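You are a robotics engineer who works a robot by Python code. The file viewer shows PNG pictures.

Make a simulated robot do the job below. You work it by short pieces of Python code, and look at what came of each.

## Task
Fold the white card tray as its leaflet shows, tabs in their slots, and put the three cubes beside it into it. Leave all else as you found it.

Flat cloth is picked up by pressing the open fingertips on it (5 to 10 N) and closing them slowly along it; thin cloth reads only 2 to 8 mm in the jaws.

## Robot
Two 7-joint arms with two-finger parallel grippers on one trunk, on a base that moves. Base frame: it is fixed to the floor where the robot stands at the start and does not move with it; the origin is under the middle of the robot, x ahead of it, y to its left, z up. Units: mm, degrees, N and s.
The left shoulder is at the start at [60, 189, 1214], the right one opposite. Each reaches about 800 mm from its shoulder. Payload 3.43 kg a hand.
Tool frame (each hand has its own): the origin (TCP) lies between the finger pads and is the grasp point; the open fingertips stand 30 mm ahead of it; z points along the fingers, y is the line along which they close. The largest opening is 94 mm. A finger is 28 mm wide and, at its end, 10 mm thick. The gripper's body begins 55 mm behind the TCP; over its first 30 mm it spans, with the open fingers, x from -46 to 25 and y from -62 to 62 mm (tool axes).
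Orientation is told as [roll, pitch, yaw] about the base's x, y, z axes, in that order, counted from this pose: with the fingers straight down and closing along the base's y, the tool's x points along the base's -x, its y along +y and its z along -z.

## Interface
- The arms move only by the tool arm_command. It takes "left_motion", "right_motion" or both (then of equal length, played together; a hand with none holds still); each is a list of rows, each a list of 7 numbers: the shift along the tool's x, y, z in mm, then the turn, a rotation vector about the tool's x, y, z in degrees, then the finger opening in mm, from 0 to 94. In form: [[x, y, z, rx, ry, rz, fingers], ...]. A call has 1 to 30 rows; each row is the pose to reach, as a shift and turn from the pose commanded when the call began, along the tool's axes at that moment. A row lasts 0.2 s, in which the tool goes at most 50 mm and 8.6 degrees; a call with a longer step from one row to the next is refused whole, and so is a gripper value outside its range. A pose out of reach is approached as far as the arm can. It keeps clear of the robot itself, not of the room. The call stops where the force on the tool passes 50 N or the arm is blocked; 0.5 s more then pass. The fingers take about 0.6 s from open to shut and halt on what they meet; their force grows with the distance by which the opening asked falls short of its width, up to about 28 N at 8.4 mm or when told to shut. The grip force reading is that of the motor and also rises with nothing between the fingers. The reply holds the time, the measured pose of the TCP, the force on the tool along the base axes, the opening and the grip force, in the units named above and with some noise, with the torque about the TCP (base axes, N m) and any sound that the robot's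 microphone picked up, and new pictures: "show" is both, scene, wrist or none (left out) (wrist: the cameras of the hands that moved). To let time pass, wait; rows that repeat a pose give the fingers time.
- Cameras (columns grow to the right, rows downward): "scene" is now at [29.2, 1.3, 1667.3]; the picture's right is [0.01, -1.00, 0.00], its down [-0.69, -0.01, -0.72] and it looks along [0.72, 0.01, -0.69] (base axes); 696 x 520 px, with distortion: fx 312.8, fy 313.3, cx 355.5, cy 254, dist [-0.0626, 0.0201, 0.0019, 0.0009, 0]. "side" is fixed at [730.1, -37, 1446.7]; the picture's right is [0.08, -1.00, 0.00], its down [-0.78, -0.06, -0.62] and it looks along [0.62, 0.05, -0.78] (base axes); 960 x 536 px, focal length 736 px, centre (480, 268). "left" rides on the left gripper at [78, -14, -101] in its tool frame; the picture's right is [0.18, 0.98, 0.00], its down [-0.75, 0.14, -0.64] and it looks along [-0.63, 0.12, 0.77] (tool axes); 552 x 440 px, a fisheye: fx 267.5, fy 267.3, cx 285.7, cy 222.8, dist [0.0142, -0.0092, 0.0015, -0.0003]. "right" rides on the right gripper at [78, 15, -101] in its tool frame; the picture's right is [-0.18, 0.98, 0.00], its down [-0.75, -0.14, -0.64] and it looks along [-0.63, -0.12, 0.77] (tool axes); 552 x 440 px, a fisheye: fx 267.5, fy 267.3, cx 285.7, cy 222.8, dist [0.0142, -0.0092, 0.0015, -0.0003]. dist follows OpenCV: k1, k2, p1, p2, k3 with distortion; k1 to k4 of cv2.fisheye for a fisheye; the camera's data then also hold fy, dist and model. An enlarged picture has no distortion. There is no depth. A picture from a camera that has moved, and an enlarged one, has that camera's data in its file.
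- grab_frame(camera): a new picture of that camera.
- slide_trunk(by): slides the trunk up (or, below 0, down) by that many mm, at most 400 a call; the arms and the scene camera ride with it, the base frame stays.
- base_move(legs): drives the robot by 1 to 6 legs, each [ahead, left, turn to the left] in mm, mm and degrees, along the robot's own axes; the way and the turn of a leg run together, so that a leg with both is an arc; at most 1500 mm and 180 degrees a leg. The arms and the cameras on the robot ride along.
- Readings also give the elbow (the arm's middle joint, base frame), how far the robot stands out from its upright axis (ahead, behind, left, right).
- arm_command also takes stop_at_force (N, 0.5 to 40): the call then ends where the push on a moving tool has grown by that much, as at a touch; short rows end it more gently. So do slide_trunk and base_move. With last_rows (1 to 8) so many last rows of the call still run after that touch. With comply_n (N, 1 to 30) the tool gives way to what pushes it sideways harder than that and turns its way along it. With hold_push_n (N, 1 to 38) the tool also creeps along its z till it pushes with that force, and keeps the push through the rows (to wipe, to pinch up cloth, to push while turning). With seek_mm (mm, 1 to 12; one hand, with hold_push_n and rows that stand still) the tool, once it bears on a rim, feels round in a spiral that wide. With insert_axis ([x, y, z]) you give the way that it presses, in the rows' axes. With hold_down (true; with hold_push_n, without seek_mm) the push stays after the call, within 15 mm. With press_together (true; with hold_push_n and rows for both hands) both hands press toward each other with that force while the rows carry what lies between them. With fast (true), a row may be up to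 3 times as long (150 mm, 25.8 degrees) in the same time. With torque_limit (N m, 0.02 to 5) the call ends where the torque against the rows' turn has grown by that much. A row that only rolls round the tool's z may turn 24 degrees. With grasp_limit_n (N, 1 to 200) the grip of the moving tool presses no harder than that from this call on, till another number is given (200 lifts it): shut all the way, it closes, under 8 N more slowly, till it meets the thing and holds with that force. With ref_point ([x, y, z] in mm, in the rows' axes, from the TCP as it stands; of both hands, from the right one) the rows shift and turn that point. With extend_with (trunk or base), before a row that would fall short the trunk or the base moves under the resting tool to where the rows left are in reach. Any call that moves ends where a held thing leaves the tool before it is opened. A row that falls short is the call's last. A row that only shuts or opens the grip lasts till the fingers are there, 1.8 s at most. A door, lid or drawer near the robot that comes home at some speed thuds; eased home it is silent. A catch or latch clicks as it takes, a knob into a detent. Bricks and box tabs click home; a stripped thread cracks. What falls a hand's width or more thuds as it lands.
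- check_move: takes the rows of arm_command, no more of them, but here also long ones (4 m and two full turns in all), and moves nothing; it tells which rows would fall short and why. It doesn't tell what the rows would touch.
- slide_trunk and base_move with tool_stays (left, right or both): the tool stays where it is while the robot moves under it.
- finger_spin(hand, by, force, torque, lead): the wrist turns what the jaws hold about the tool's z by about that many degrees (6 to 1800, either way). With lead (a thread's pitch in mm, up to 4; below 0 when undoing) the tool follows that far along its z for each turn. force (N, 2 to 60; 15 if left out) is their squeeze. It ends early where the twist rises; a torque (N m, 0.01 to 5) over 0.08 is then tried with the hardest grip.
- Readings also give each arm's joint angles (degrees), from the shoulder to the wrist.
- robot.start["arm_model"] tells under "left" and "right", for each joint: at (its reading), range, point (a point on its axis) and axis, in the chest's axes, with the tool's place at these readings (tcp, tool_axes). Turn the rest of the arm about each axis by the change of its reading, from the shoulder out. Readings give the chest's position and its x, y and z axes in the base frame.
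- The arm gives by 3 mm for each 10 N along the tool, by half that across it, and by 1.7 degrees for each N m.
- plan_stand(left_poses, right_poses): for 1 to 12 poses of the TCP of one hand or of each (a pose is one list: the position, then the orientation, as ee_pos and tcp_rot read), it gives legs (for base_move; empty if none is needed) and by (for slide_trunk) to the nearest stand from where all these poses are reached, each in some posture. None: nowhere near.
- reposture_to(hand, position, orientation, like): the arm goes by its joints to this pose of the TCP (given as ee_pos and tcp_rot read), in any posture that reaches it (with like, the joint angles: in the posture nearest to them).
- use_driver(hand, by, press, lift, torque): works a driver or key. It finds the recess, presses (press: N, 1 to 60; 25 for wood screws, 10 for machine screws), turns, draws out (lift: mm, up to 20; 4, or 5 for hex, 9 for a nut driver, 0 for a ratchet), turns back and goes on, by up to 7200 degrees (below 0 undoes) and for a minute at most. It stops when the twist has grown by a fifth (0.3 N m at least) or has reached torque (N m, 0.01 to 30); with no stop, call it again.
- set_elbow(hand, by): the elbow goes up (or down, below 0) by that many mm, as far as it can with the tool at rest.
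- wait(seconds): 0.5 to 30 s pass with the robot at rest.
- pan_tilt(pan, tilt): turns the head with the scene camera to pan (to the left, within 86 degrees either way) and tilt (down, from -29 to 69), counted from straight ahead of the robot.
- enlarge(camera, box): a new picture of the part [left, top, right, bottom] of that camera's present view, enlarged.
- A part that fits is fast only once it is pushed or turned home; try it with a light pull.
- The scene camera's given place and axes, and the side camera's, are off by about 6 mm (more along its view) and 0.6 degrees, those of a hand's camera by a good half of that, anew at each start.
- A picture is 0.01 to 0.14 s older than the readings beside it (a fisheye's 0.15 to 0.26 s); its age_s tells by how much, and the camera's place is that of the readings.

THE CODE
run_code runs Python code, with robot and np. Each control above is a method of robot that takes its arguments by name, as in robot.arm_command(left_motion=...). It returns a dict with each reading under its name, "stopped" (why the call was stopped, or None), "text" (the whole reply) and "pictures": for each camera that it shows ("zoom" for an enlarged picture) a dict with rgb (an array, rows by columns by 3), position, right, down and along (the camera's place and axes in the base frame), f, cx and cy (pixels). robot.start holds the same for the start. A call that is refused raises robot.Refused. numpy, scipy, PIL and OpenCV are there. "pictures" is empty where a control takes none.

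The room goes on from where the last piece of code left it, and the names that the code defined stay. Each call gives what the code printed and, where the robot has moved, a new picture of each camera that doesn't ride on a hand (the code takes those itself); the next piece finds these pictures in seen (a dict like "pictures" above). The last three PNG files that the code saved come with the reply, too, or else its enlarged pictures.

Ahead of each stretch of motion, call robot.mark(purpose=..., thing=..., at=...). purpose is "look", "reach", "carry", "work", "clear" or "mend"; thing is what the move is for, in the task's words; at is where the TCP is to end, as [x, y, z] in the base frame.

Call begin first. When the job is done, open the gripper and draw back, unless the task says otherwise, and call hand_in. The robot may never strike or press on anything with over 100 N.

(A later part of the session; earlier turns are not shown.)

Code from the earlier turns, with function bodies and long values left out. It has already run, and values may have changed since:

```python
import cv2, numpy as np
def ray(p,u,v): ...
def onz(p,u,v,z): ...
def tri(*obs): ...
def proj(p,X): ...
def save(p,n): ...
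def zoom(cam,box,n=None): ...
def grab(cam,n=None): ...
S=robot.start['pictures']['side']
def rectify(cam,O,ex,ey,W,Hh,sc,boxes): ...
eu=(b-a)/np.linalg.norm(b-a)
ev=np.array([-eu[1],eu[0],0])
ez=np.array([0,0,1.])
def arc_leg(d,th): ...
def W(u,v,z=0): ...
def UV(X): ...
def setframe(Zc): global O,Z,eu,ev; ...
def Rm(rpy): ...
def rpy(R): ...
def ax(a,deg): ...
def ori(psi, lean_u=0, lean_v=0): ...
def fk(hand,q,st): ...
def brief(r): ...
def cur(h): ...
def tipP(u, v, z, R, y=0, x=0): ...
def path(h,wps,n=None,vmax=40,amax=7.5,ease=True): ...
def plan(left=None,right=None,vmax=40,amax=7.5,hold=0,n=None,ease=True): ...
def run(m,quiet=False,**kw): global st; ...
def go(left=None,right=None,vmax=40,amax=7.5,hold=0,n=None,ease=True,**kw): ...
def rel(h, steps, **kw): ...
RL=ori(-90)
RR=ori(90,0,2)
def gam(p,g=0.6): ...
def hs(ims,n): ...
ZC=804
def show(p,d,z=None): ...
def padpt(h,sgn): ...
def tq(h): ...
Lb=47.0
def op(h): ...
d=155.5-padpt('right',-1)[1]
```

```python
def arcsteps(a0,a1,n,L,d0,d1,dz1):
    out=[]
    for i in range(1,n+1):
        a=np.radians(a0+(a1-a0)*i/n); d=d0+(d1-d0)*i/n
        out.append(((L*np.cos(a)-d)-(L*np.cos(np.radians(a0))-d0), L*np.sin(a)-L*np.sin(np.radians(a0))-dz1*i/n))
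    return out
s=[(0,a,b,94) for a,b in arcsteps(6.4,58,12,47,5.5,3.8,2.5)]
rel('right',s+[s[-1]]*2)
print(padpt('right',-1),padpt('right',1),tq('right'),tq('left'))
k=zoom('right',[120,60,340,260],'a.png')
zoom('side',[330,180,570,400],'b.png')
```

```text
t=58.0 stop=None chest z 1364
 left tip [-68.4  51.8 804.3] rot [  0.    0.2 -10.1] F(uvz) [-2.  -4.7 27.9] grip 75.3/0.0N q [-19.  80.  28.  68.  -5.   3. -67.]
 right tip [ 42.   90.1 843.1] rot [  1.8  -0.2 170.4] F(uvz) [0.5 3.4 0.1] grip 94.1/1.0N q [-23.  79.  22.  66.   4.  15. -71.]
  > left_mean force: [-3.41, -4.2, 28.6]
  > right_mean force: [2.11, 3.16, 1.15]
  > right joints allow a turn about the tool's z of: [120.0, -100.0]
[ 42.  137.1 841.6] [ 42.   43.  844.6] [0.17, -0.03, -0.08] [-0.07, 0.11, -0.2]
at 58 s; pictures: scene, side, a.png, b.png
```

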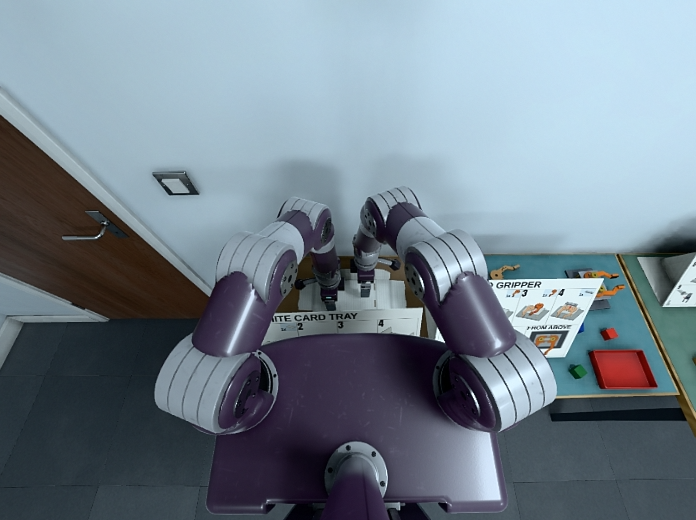

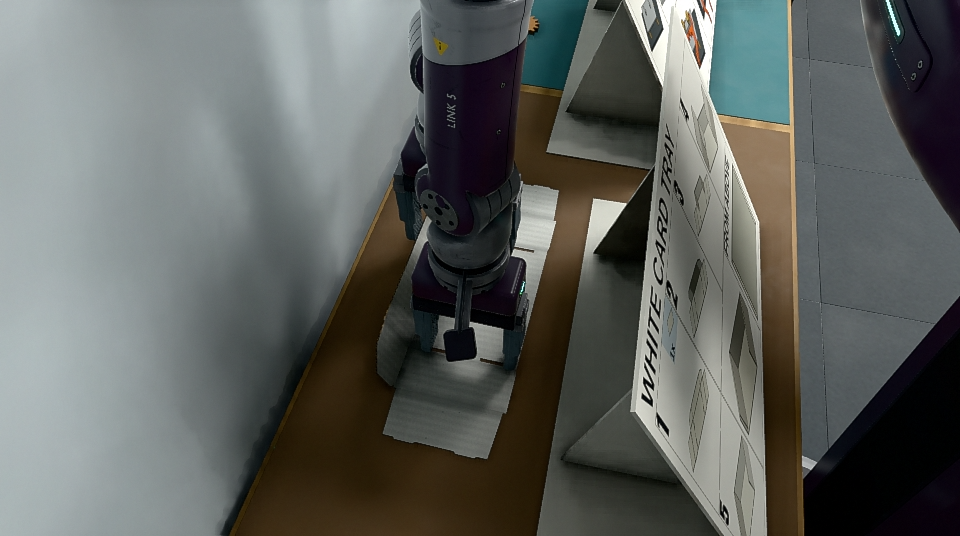

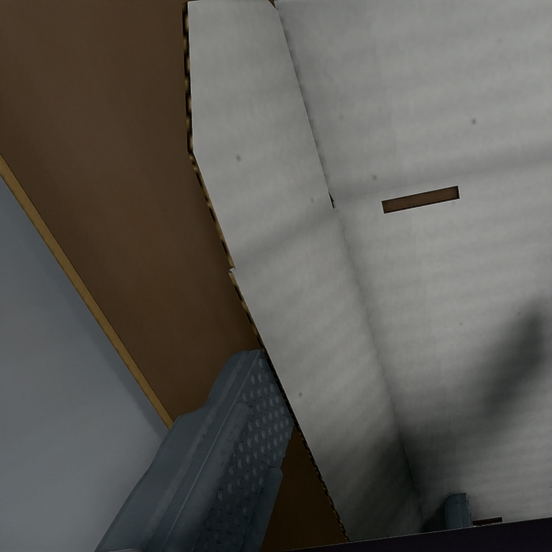

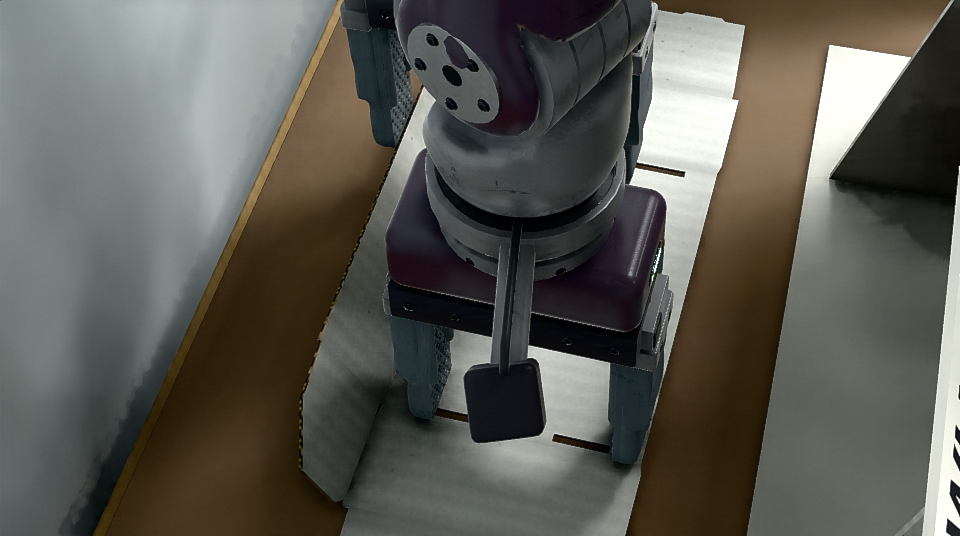

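```python
rel('right',[(0,4,-1,94),(0,8,-3,94),(0,12,-5.5,94),(0,16,-8.5,94),(0,20,-12,94),(0,24,-16,94),(0,24,-16,94),(0,24,-16,94)])
print(padpt('right',-1),padpt('right',1),tq('right'),tq('left'))
k=zoom('right',[120,40,360,260],'a.png')
ks=zoom('side',[330,180,570,400],'b.png')
```

```text
t=59.7 stop=None chest z 1362
 left tip [-68.3  51.8 804.3] rot [  0.    0.2 -10.1] F(uvz) [-1.9 -3.8 28.5] grip 75.3/0.0N q [-19.  80.  28.  68.  -5.   3. -67.]
 right tip [ 41.5 112.2 826.2] rot [  2.2  -0.3 170.4] F(uvz) [0.4 0.9 0.3] grip 93.6/0.0N q [-22.  86.  18.  58.   3.  21. -71.]
  > left_mean force: [-2.6, -3.85, 27.8]
  > right_mean force: [-0.31, -0.19, 0.01]
  > right joints allow a turn about the tool's z of: [110.0, -100.0]
[ 41.5 159.  824.4] [ 41.5  65.4 828. ] [-0.03, 0.01, 0.02] [-0.13, 0.13, -0.2]
at 60 s; pictures: scene, side, a.png, b.png
```

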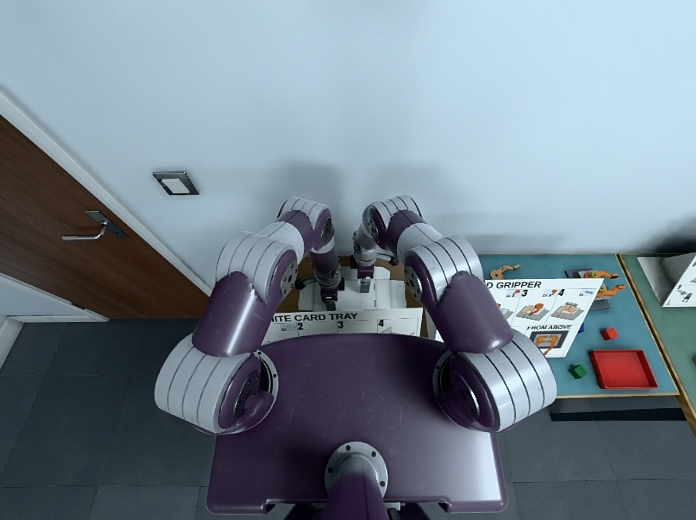

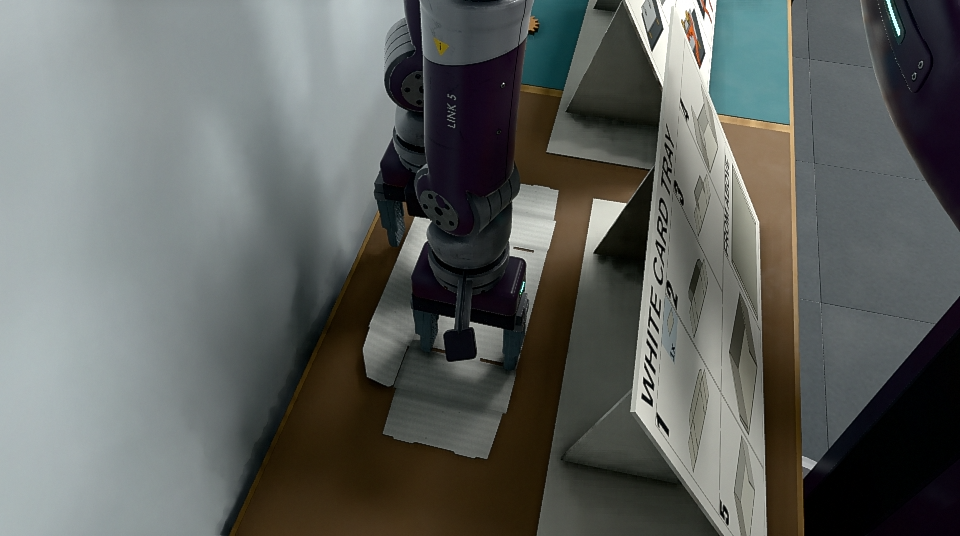

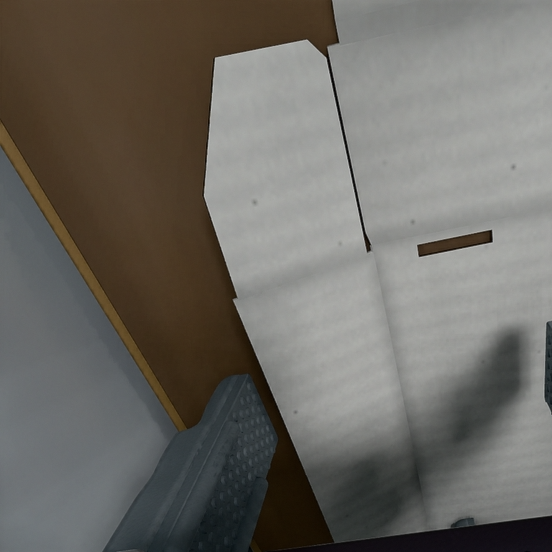

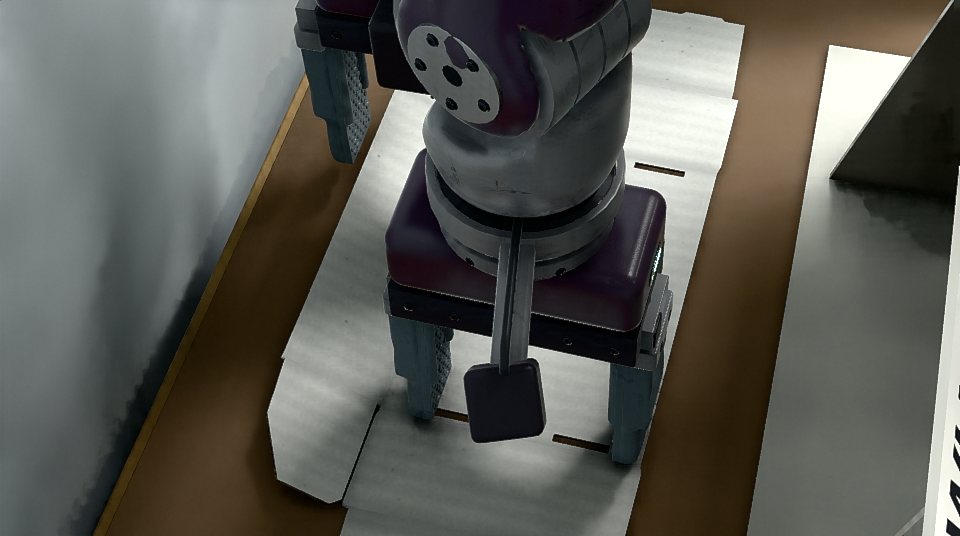

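```python
from scipy.optimize import least_squares
def fix(p):
    if np.linalg.norm(np.array(p['position'])-S['position'])<2:
        q=dict(p);q['position']=np.array(p['position'])+3.0*eu+1.2*ev;return q
    return p
CM=dict(u0=0,v0=0,th=0,b=0,eL=0,eR=0,wL=0,wR=0,sL=0,sR=0,fL=0,fR=0)
HU=80.7;HV=112.8;WH=47.6;SW=5.0;FL=45.0;EU=79.0
def card(c):
    P={};X=np.array([1.,0,0]);Y=np.array([0,1.,0])
    P['floor']=np.array([[-HU,0,0],[HU,0,0],[HU,HV,0],[-HU,HV,0]],float)
    Rb=ax(X,c['b']);ob=np.array([0,HV,0])
    P['back']=np.array([[-EU,0,0],[EU,0,0],[EU,46.6,0],[-EU,46.6,0]])@Rb.T+ob
    for n,s in(('L',-1),('R',1)):
        M=np.array([s,1,1.])
        e=np.array([[0,1.9,0],[47.5,2.1,0],[51.4,6.1,0],[51.4,29.3,0],[26.5,43.3,0],[0,45.2,0]])
        P['ear'+n]=((e@ax(Y,-c['e'+n]).T+[EU,0,0])*M)@Rb.T+ob
        R1=ax(Y,-c['w'+n]);o1=np.array([HU,0,0])
        P['wall'+n]=(np.array([[0,-0.8,0],[WH,-0.8,0],[WH,113.3,0],[0,113.3,0]])@R1.T+o1)*M
        o2=o1+R1@[WH,0,0];R2=R1@ax(Y,-c['s'+n])
        P['strip'+n]=(np.array([[0,2.3,0],[SW,2.3,0],[SW,110.3,0],[0,110.3,0]])@R2.T+o2)*M
        o3=o2+R2@[SW,0,0];R3=R2@ax(Y,-c['f'+n])
        f=np.array([[0,2.3,0],[FL,5.3,0],[FL,15.5,0],[FL+2,17.3,0],[FL+2,35.5,0],[FL,37.5,0],[FL,75,0],[FL+2,77,0],[FL+2,95.2,0],[FL,97,0],[FL,107.2,0],[0,110.3,0]])
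        P['flap'+n]=(f@R3.T+o3)*M
        for j,(a,b) in enumerate(((14.6,38.4),(74.1,97.9))):
            P['slot%s%d'%(n,j)]=np.array([[74.7,a,0],[78.2,a,0],[78.2,b,0],[74.7,b,0]])*M
    Rz=ax([0,0,1],c['th'])
    return {k:np.array([W(*(Rz@x+[c['u0'],c['v0'],ZC])) for x in v]) for k,v in P.items()}
def over(p,c=None):
    im=p['rgb'].copy()
    for k,v in card(c or CM).items():
        q=proj(fix(p),v); cv2.polylines(im,[np.round(q*16).astype(np.int32)],True,(255,0,0),1,cv2.LINE_AA,4)
    return im
def fit(keys,obs):
    def res(x):
        c=dict(CM);c.update(zip(keys,x));P=card(c)
        return np.concatenate([(proj(fix(p),P[k][i])[0]-uv)/p['f']*np.linalg.norm(P[k][i]-p['position']) for p,k,i,uv in obs])
    s=least_squares(res,[CM[k]+0.01 for k in keys]);CM.update(zip(keys,map(float,s.x)))
    print({k:round(CM[k],1) for k in keys},'res mm',s.fun)
CM['b']=28
fit(['u0','v0','th','b'],[(k,'back',2,(233,299)),(k,'earR',3,(215,58)),(k,'wallR',2,(329,46)),(k,'slotR1',1,(492,230)),(ks,'back',3,(281,357)),(ks,'earL',3,(277,478)),(ks,'wallR',1,(737,100)),(ks,'flapR',1,(744,25))])
hs([over(k),over(ks)],'a.png')
```

```text
{'u0': -1.4, 'v0': 0.1, 'th': -0.3, 'b': 29.3} res mm [-0.1  1.1 -0.9 -1.  -0.5 -0.5  0.8 -0.4  0.4  0.2 -0.1  1.2 -0.1  1.1
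 -0.3  1.3]
at 60 s; pictures: a.png
```

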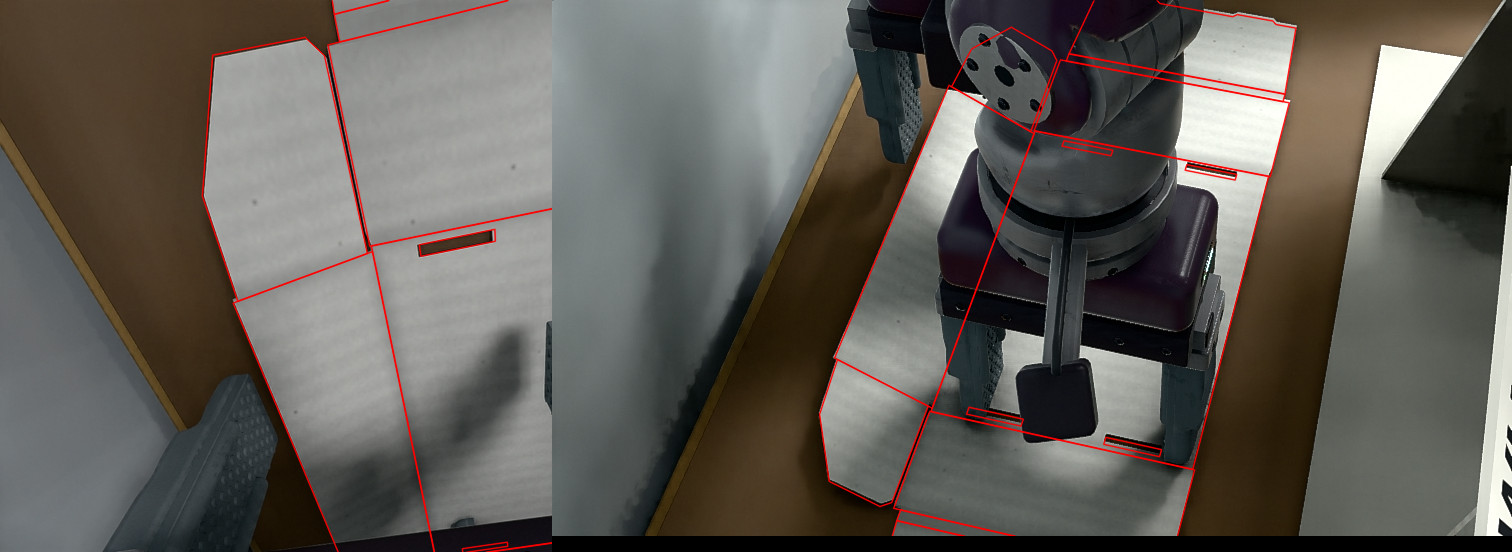

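```python
robot.mark(purpose='work',thing='white card tray (hold it down clear of the back wall)',at=tipP(-68,39,804,RL).tolist())
rel('left',[(0,0,7,76),(0,0,13,76),(0,-4,14,62),(0,-10,14,46),(0,-13.5,13,44),(0,-13.5,10,44),(0,-13.5,9,44)])
rel('left',[(0,0,0,44)]*5,hold_push_n=26,hold_down=True)
robot.mark(purpose='work',thing='back wall of the white card tray',at=tipP(42,95,836,RR,y=-47).tolist())
def backpt(a):
    t=np.radians(a)
    if a<=90: return HV+46.6*np.cos(t)+1.5*np.sin(t), ZC-1+46.6*np.sin(t)-1.5*np.cos(t)-10
    return HV+36.6*np.cos(t)+1.5*np.sin(t), ZC-1+36.6*np.sin(t)-1.5*np.cos(t)
wp=[(tipP(42,158,816,RR,y=-47),RR,94)]+[(tipP(42+(a>60)*3,*backpt(a),RR,y=-47),RR,94) for a in (29,37,45,55,65,78,90,101,112,122)]
go(right=wp,vmax=6,hold=2)
print(padpt('right',-1),tq('right'),tq('left'))
k=zoom('right',[100,20,380,270]); ks=zoom('side',[330,180,570,400])
CM['b']=122
hs([over(k),over(ks)],'a.png')
```

```text
t=61.5 stop=None chest z 1363
 left tip [-68.6  39.4 803.8] rot [  0.2   0.  -10. ] F(uvz) [0.3 0.1 1.9] grip 43.0/0.1N q [-20.  77.  35.  67.  -7.   1. -64.]
 right tip [ 40.3 113.8 824.7] rot [  2.2  -0.3 170.4] F(uvz) [-0.1 -0.2  0.2] grip 93.6/0.0N q [-22.  85.  18.  58.   3.  20. -71.]
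  > left joints allow a turn about the tool's z of: [260.0, -360.0]
t=62.7 stop=None chest z 1363
 left tip [-68.5  39.4 803.6] rot [  0.1   0.1 -10. ] F(uvz) [-2.1 -0.1 23.6] grip 43.0/0.3N q [-20.  78.  33.  68.  -7.   1. -64.]
 right tip [ 40.5 113.1 826.7] rot [  2.2  -0.3 170.4] F(uvz) [-0.   0.2  0.1] grip 93.6/0.0N q [-22.  86.  18.  58.   3.  21. -71.]
  > left_mean force: [-2.32, -0.94, 22.52]
  > right_mean force: [0.02, -0.12, 0.02]
  > left joints allow a turn about the tool's z of: [260.0, -360.0]
t=67.0 stop=None chest z 1363
 left tip [-68.4  39.5 803.6] rot [  0.    0.1 -10.2] F(uvz) [-1.7 -2.6 27.5] grip 43.0/0.5N q [-20.  78.  33.  68.  -6.   1. -65.]
 right tip [ 46.9  48.4 834.8] rot [  1.6   0.1 170.5] F(uvz) [-0.4  1.7  1. ] grip 93.9/1.0N q [-25.  75.  27.  72.   5.   7. -70.]
  > left_mean force: [-2.04, -2.49, 27.17]
  > right_mean force: [0.27, 1.92, 0.9]
  > right joints allow a turn about the tool's z of: [130.0, -100.0]
[ 46.8  95.3 833.5] [0.09, 0.01, -0.02] [-0.14, 0.14, -0.08]
at 67 s; pictures: scene, side, a.png
```

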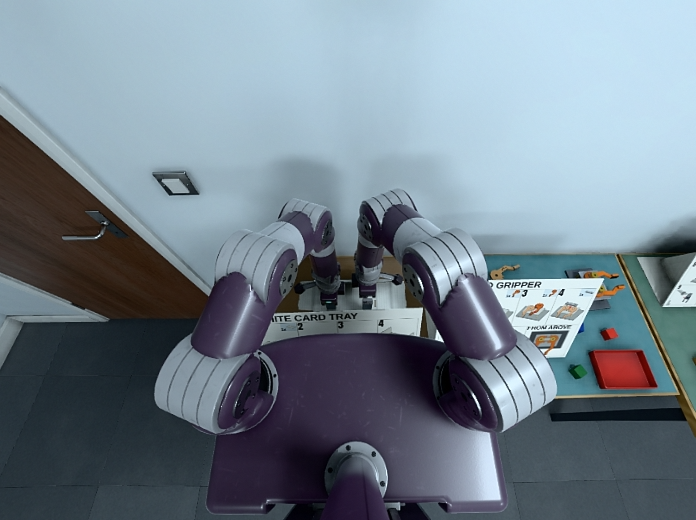

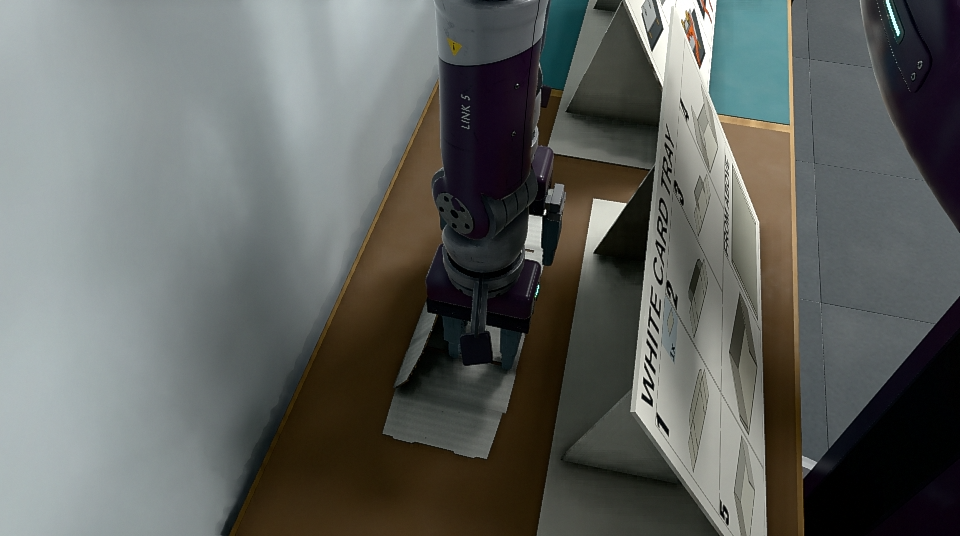

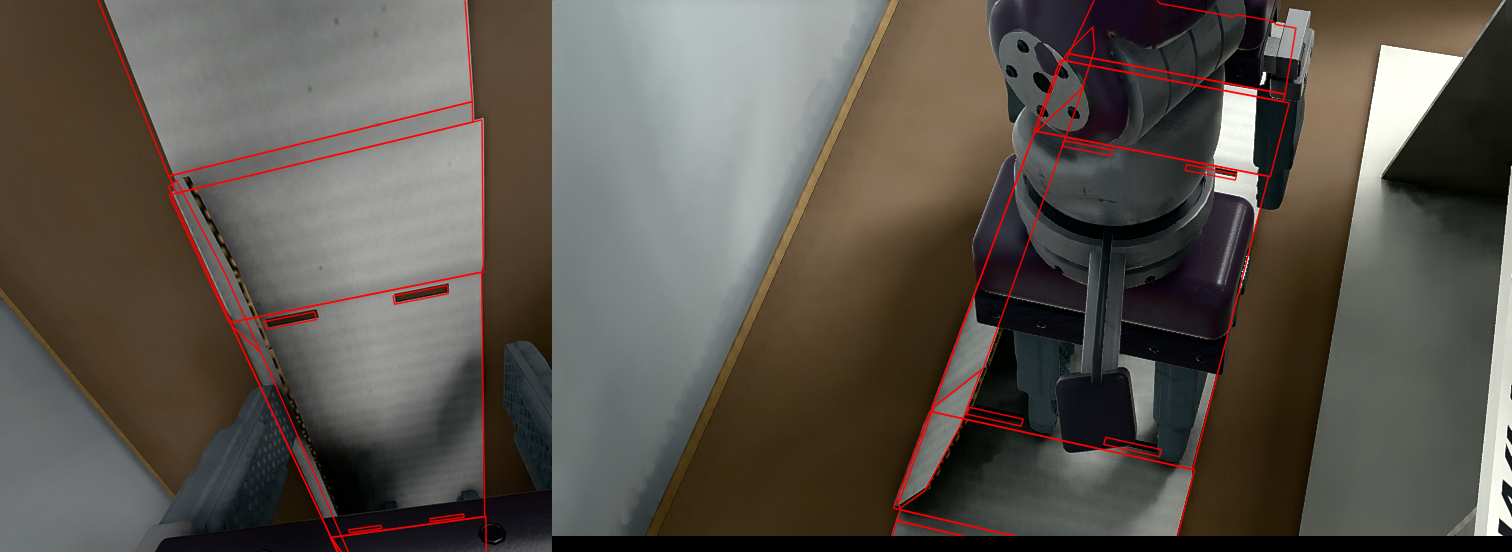

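```python
RE=ori(90)
robot.mark(purpose='reach',thing='right ear of the white card tray',at=tipP(128,122,825,RE,y=-47).tolist())
go(right=[(tipP(48,108,837,RR,y=-47),RR,94),(tipP(58,122,835,RE,y=-47),RE,94),(tipP(95,125,828,RE,y=-47),RE,94),(tipP(128,122,825,RE,y=-47),RE,94)],vmax=16)
print(padpt('right',-1))
k=zoom('right',[100,60,380,290]); ks=zoom('side',[330,180,570,400])
CM['b']=90
hs([over(k),over(ks)],'a.png')
```

```text
t=69.2 stop=None chest z 1363
 left tip [-68.4  39.6 803.6] rot [  0.    0.2 -10.2] F(uvz) [-3.1 -3.8 26.4] grip 43.0/0.0N q [-20.  78.  33.  68.  -6.   1. -65.]
 right tip [126.9  74.  823.9] rot [  0.3  -0.1 170.6] F(uvz) [0.  0.3 0.6] grip 93.8/0.1N q [-12.  77.  28.  70.   1.   5. -80.]
  > right joints allow a turn about the tool's z of: [250.0, -90.0]
[126.8 120.9 823.7]
at 69 s; pictures: scene, side, a.png
```

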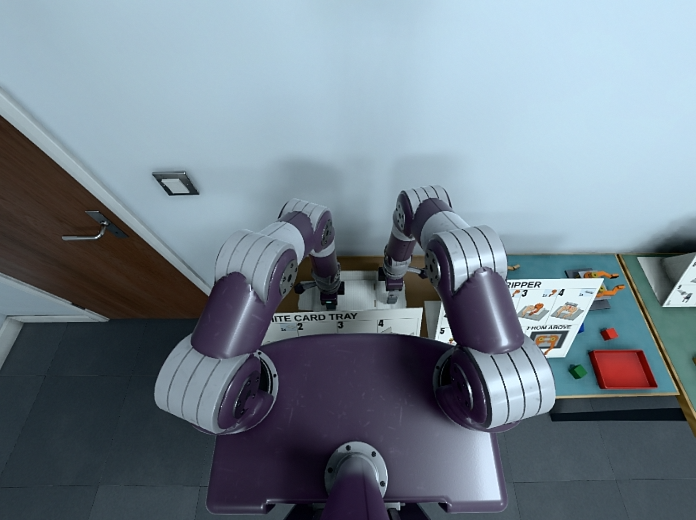

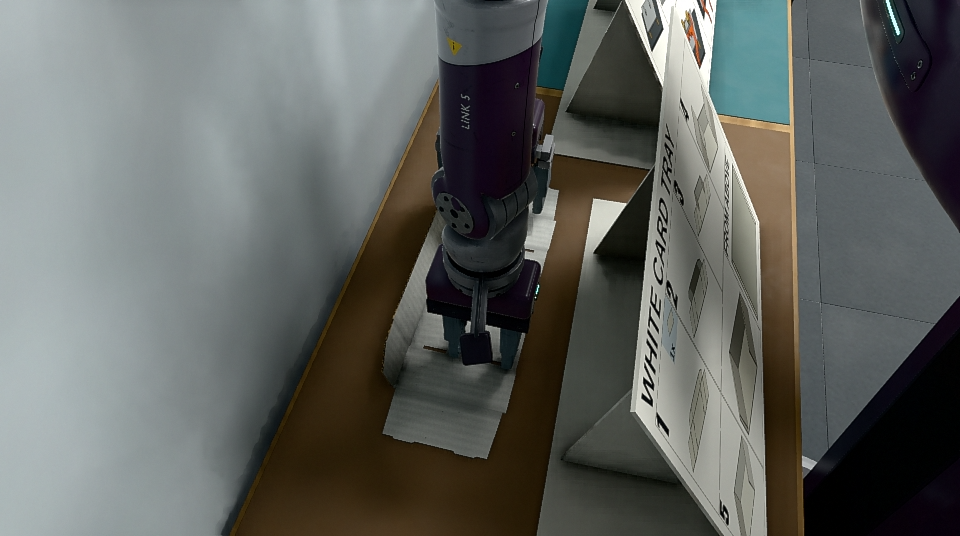

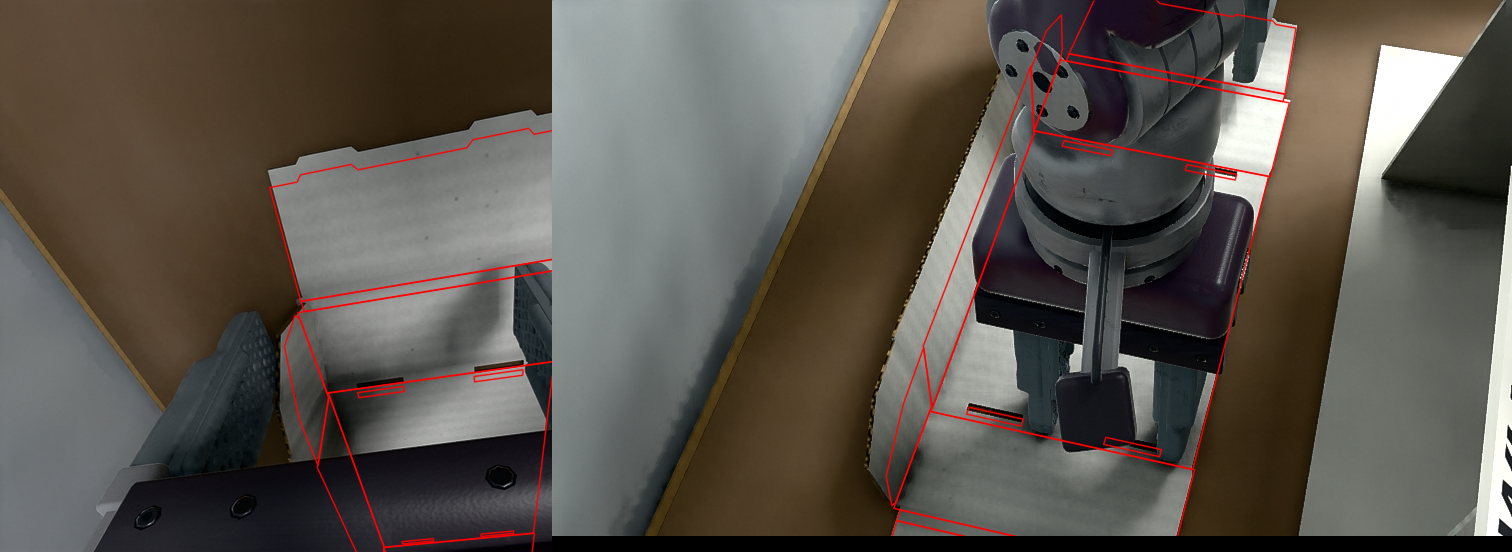

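```python
k=zoom('right',[100,60,380,290]); ks=zoom('side',[330,180,570,400])
fit(['b'],[(ks,'earL',3,(867-552,467))])
hs([over(k),over(ks)],'a.png')
kl3=zoom('left',[230,20,500,260]); kc=zoom('scene',[290,245,415,325])
hs([over(kl3),over(kc)],'b.png')
```

```text
{'b': 74.1} res mm [-0.2  2.3]
at 69 s; pictures: a.png, b.png
```

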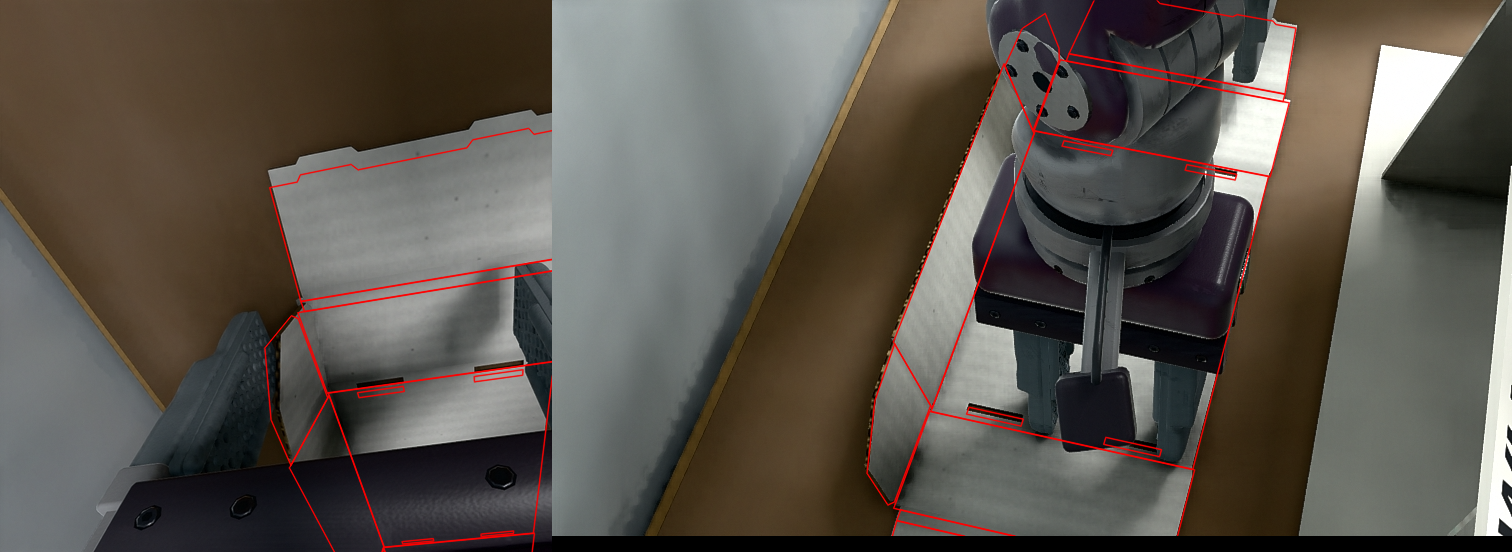

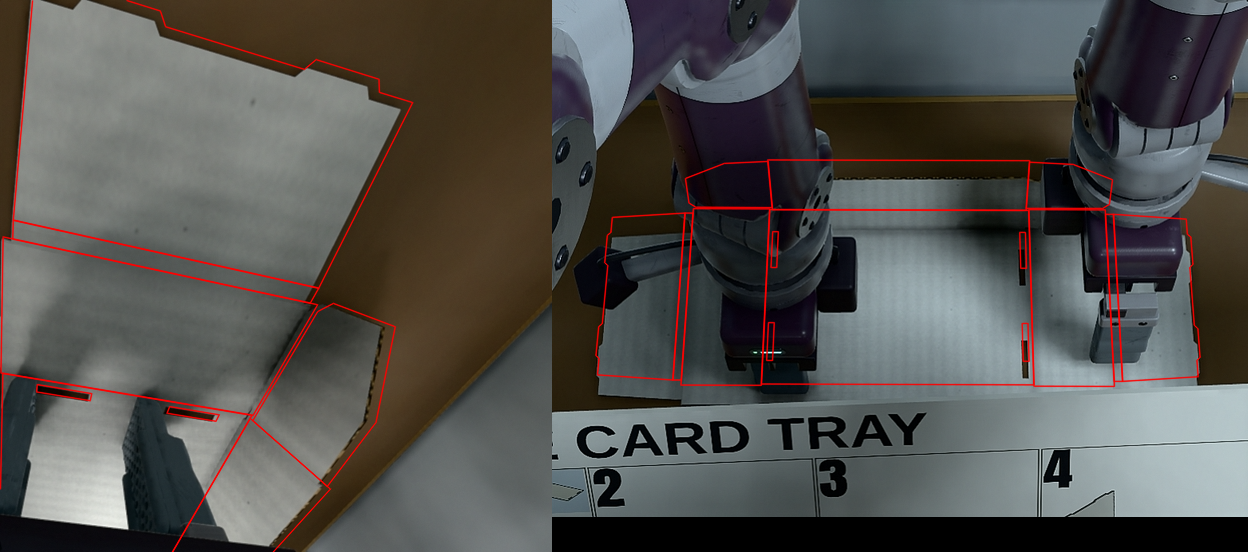

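```python
CM['u0']=0
def fix(p):
    q=dict(p)
    if np.linalg.norm(np.array(p['position'])-S['position'])<2: q['position']=np.array(p['position'])+2.6*eu+1.2*ev
    elif p['position'][2]>1500: q['position']=np.array(p['position'])+0.5*eu+11.5*ev
    return q
robot.mark(purpose='work',thing='white card tray (hold it down clear of the back wall)',at=tipP(-68,31,804,RL).tolist())
rel('left',[(0,0,7,44),(0,0,13,44),(0,-4,14,34),(0,-8.5,13,28),(0,-8.5,10,28),(0,-8.5,8.5,28)],quiet=True)
rel('left',[(0,0,0,28)]*5,hold_push_n=26,hold_down=True)
robot.mark(purpose='work',thing='back wall of the white card tray',at=tipP(60,83,824,RE,y=-30).tolist())
wp=[(tipP(100,130,830,RE,y=-38),RE,76),(tipP(64,129,837,RE,y=-30),RE,60)]+[(tipP(60,*backpt(a),RE,y=-30),RE,60) for a in (90,104,118,132,146)]
go(right=wp,vmax=10,hold=4)
print(padpt('right',-1),tq('right'),tq('left'))
k=zoom('right',[140,20,420,270]); ks=zoom('side',[330,180,570,400])
CM['b']=148
hs([over(k),over(ks)],'a.png')
```

```text
t=71.8 stop=None chest z 1367
 left tip [-68.4  30.  803.8] rot [ -0.1   0.2 -10.1] F(uvz) [-3.6 -4.7 25.6] grip 27.5/0.0N q [-20.  76.  37.  65.  -6.   1. -64.]
 right tip [125.9  74.  824.5] rot [  0.3   0.  170.5] F(uvz) [ 0.5 -0.4  0.6] grip 94.0/0.2N q [-12.  78.  27.  70.   1.   5. -79.]
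  > left_mean force: [-3.55, -2.82, 23.04]
  > right_mean force: [-0.34, 0.17, -0.17]
  > left joints allow a turn about the tool's z of: [260.0, -360.0]
t=76.1 stop=None chest z 1367
 left tip [-68.2  30.3 803.8] rot [ -0.1   0.1 -10.1] F(uvz) [-2.8 -4.  24.1] grip 27.5/0.2N q [-20.  77.  37.  66.  -4.   1. -66.]
 right tip [ 60.6  52.7 826.2] rot [ -0.2   0.1 170.4] F(uvz) [-0.1  0.4  1.8] grip 60.0/0.2N q [-23.  78.  27.  70.  -3.   5. -64.]
  > left_mean force: [-3.12, -4.06, 24.08]
  > right_mean force: [0.04, 1.2, 1.29]
  > right joints allow a turn about the tool's z of: [140.0, -180.0]
[ 60.6  82.7 826.3] [0.08, -0.01, -0.01] [0.02, 0.21, 0.03]
at 76 s; pictures: scene, side, a.png
```

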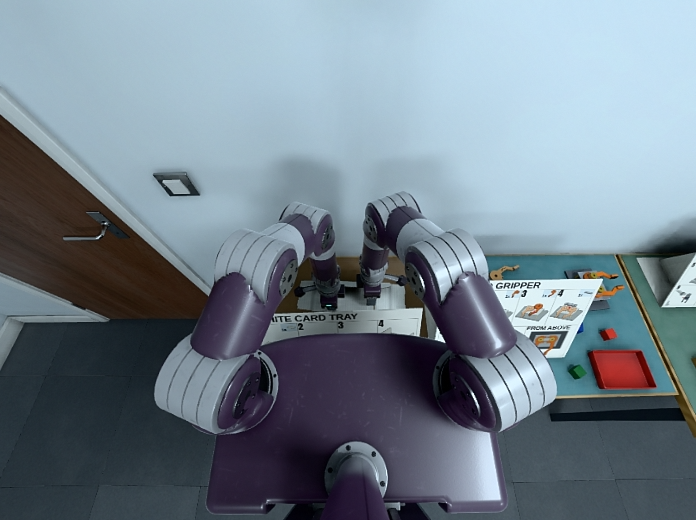

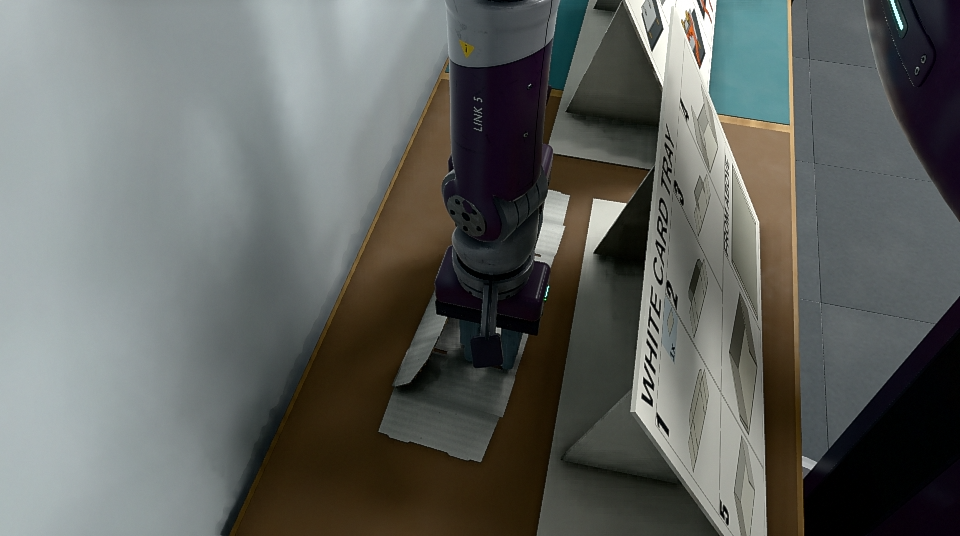

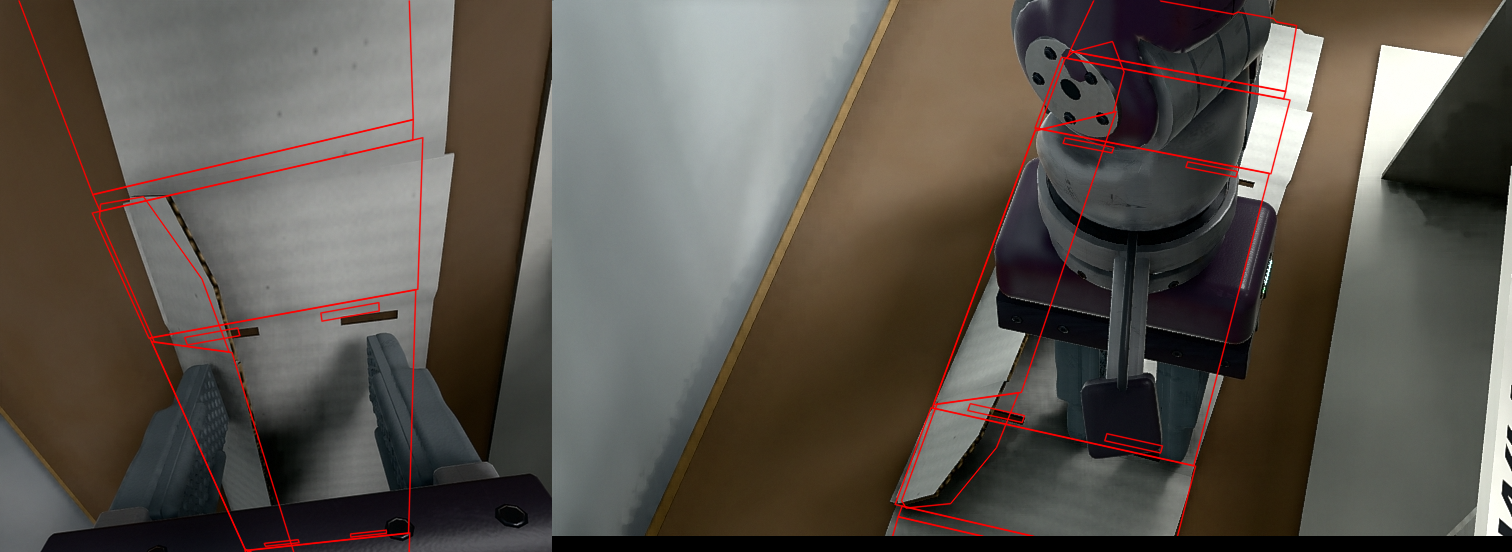

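```python
sS=grab('side')
fit(['u0','v0','th','b'],[(k,'wallR',1,(454,153)),(k,'slotR0',1,(397,310)),(k,'slotR0',2,(341,318)),(k,'slotR1',1,(258,327)),(k,'earR',3,(172,197)),(ks,'wallR',1,(1311-552,113)),(ks,'flapR',1,(1323-552,38)),(ks,'wallL',2,(891-552,499)),(ks,'earL',3,(938-552,497)),(sS,'flapL',1,(481,461)),(sS,'flapL',10,(380,431))])
hs([over(k),over(ks)],'a.png')
def CW(u,v,z):
    # card coordinates -> table coordinates
    x=ax([0,0,1],CM['th'])@np.array([u,v,0.]); return (x[0]+CM['u0'],x[1]+CM['v0'],z)
def toC(p):
    x=ax([0,0,1],-CM['th'])@np.array([p[0]-CM['u0'],p[1]-CM['v0'],0.]); return np.array([x[0],x[1],p[2]])
print(toC(padpt('right',-1)),toC(padpt('left',1)),toC(padpt('left',-1)))
```

```text
{'u0': -5.4, 'v0': -4.2, 'th': -3.3, 'b': 141.2} res mm [ 1.1 -0.8  1.1 -0.1  0.3 -0.4 -0.2  0.3 -0.8 -1.1 -0.5 -0.4 -0.9 -0.3
 -0.4  0.9  0.3  0.5 -0.   1.3 -1.8  0.9]
[ 60.9  90.6 826.3] [-65.3  44.5 803.8] [-64.   17.  803.8]
at 76 s; pictures: a.png
```

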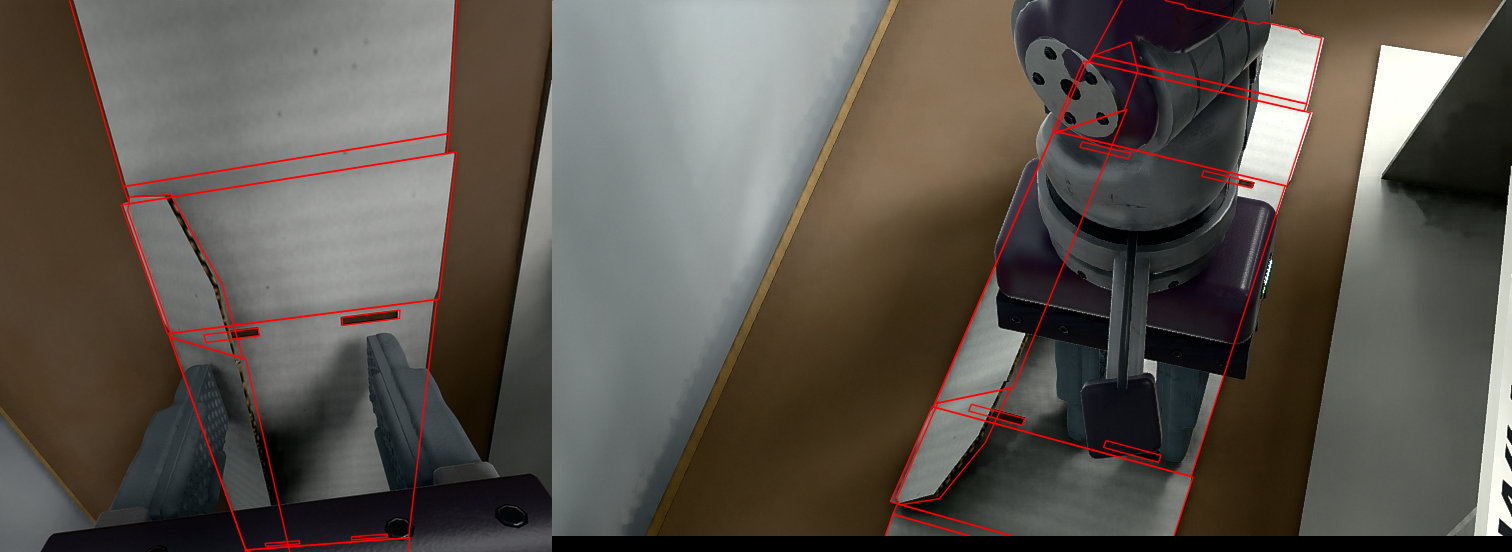

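```python
def cP(u,v,z,psi,g,y=0,x=0,lu=0,lv=0):
    R=ax(ez,CM['th'])@ori(psi,lu,lv); return (tipP(*CW(u,v,z),R,y=y,x=x),R,g)
rel('right',[(0,-2,-1.5,60),(0,-4,-3,60)]+[(0,-6,-4.5,60)]*3)
print(toC(padpt('right',-1)))
robot.mark(purpose='reach',thing='right ear of the white card tray',at=cP(128,122,825,90,60,y=-30)[0].tolist())
go(right=[cP(61,100,836,90,60,y=-30),cP(66,121,837,90,60,y=-30),cP(98,126,829,90,60,y=-30),cP(128,123,825,90,60,y=-30)],vmax=16)
print(toC(padpt('right',-1)))
k=zoom('right',[120,60,400,290]); ks=zoom('side',[330,180,570,400])
CM['b']=90
hs([over(k),over(ks)],'a.png')
```

```text
t=77.2 stop=None chest z 1367
 left tip [-68.2  30.3 803.8] rot [ -0.1   0.1 -10.2] F(uvz) [-1.6 -3.9 24.4] grip 27.5/0.1N q [-20.  77.  37.  66.  -4.   1. -66.]
 right tip [ 60.1  49.4 822. ] rot [ -0.7  -0.2 170.3] F(uvz) [0.7 4.9 4. ] grip 60.8/3.2N q [-23.  78.  28.  71.  -2.   3. -65.]
  > left_mean force: [-3.29, -4.84, 24.71]
  > right_mean force: [1.1, 5.93, 3.63]
  > right joints allow a turn about the tool's z of: [140.0, -180.0]
[ 60.7  87.6 822.4]
t=79.8 stop=None chest z 1366
 left tip [-68.5  30.4 803.8] rot [  0.    0.1 -10.3] F(uvz) [ 0.1 -3.4 26. ] grip 27.5/0.0N q [-20.  77.  36.  66.  -4.   1. -66.]
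 right tip [127.2  79.4 823.3] rot [  0.5   0.1 167.2] F(uvz) [-0.2  0.1 -1.2] grip 59.9/0.2N q [-11.  79.  27.  69.   0.   7. -76.]
  > right joints allow a turn about the tool's z of: [240.0, -100.0]
[127.5 121.  823. ]
at 80 s; pictures: scene, side, a.png
```

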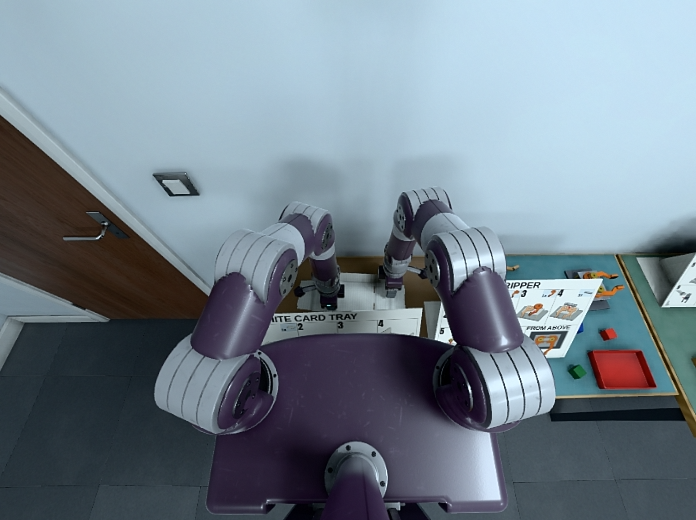

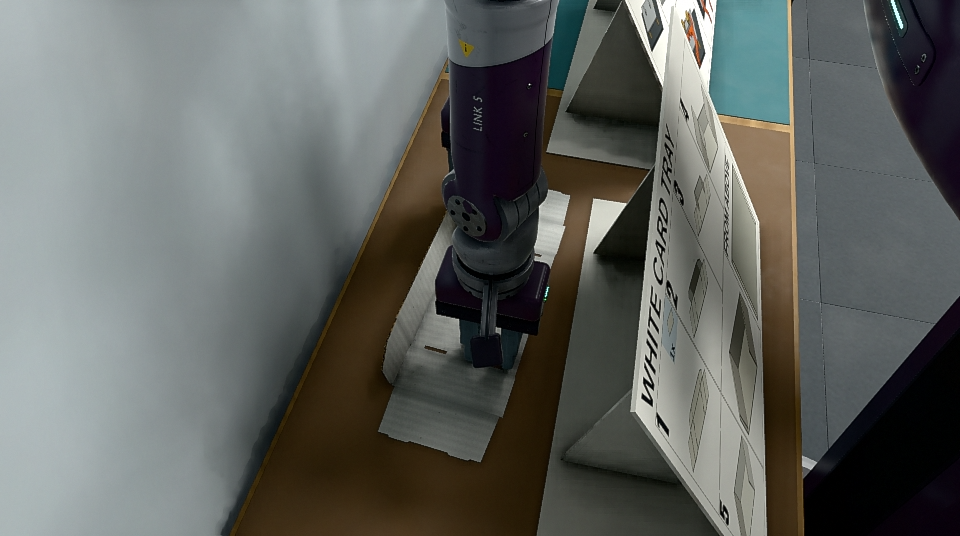

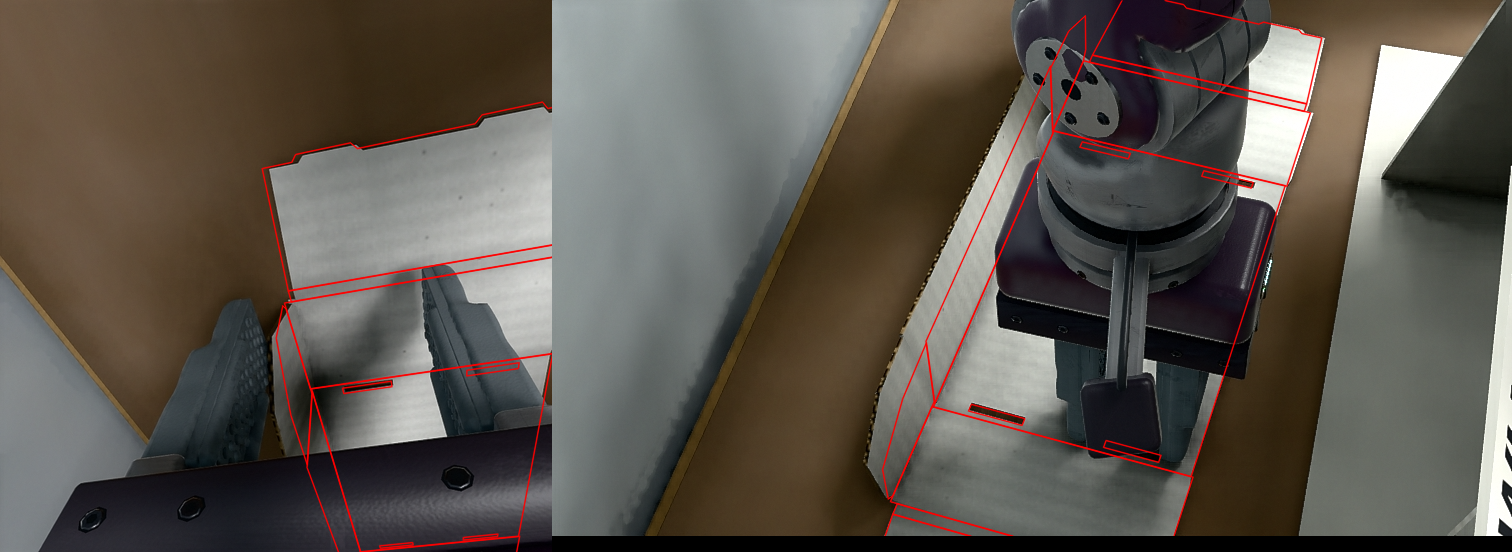

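```python
CM['b']=75
def earpath(s,g=60):
    psi=90*s;y=-g/2*s;out=[]
    for e in (5,22,40,58,75,90):
        t=np.radians(e);r=35+3*e/90
        out.append(cP(s*(79+r*np.cos(t)+1.5*np.sin(t)),116.5-r*np.sin(t)+1.5*np.cos(t),824+2*e/90,psi,g,y=y,x=-14))
    out.append(cP(s*72,76.5,826,psi,g,y=y,x=-14));out.append(cP(s*64.5,77,826,psi,g,y=y,x=-14))
    return out
wp=earpath(1)
robot.mark(purpose='work',thing='right ear of the white card tray',at=wp[-1][0].tolist())
go(right=wp,vmax=7,hold=2)
k=zoom('right',[120,60,400,290]); kc=zoom('scene',[290,245,415,325])
CM['eR']=115
hs([over(k),over(kc)],'a.png');hs([k['rgb'],kc['rgb']],'b.png')
```

```text
t=83.6 stop=None chest z 1366
 left tip [-68.5  30.5 803.8] rot [  0.    0.2 -10.2] F(uvz) [ 0.9 -3.7 25. ] grip 27.5/0.1N q [-20.  75.  40.  63.  -4.   2. -66.]
 right tip [ 78.5  37.8 826.4] rot [  0.1   0.  167.3] F(uvz) [-0.5 -0.1  0.8] grip 59.9/0.1N q [-21.  73.  35.  70.   0.   2. -66.]
  > left_mean force: [-0.72, -3.26, 25.87]
  > right_mean force: [0.78, -0.21, -0.12]
  > right joints allow a turn about the tool's z of: [360.0, -270.0]
at 84 s; pictures: scene, side, a.png, b.png
```

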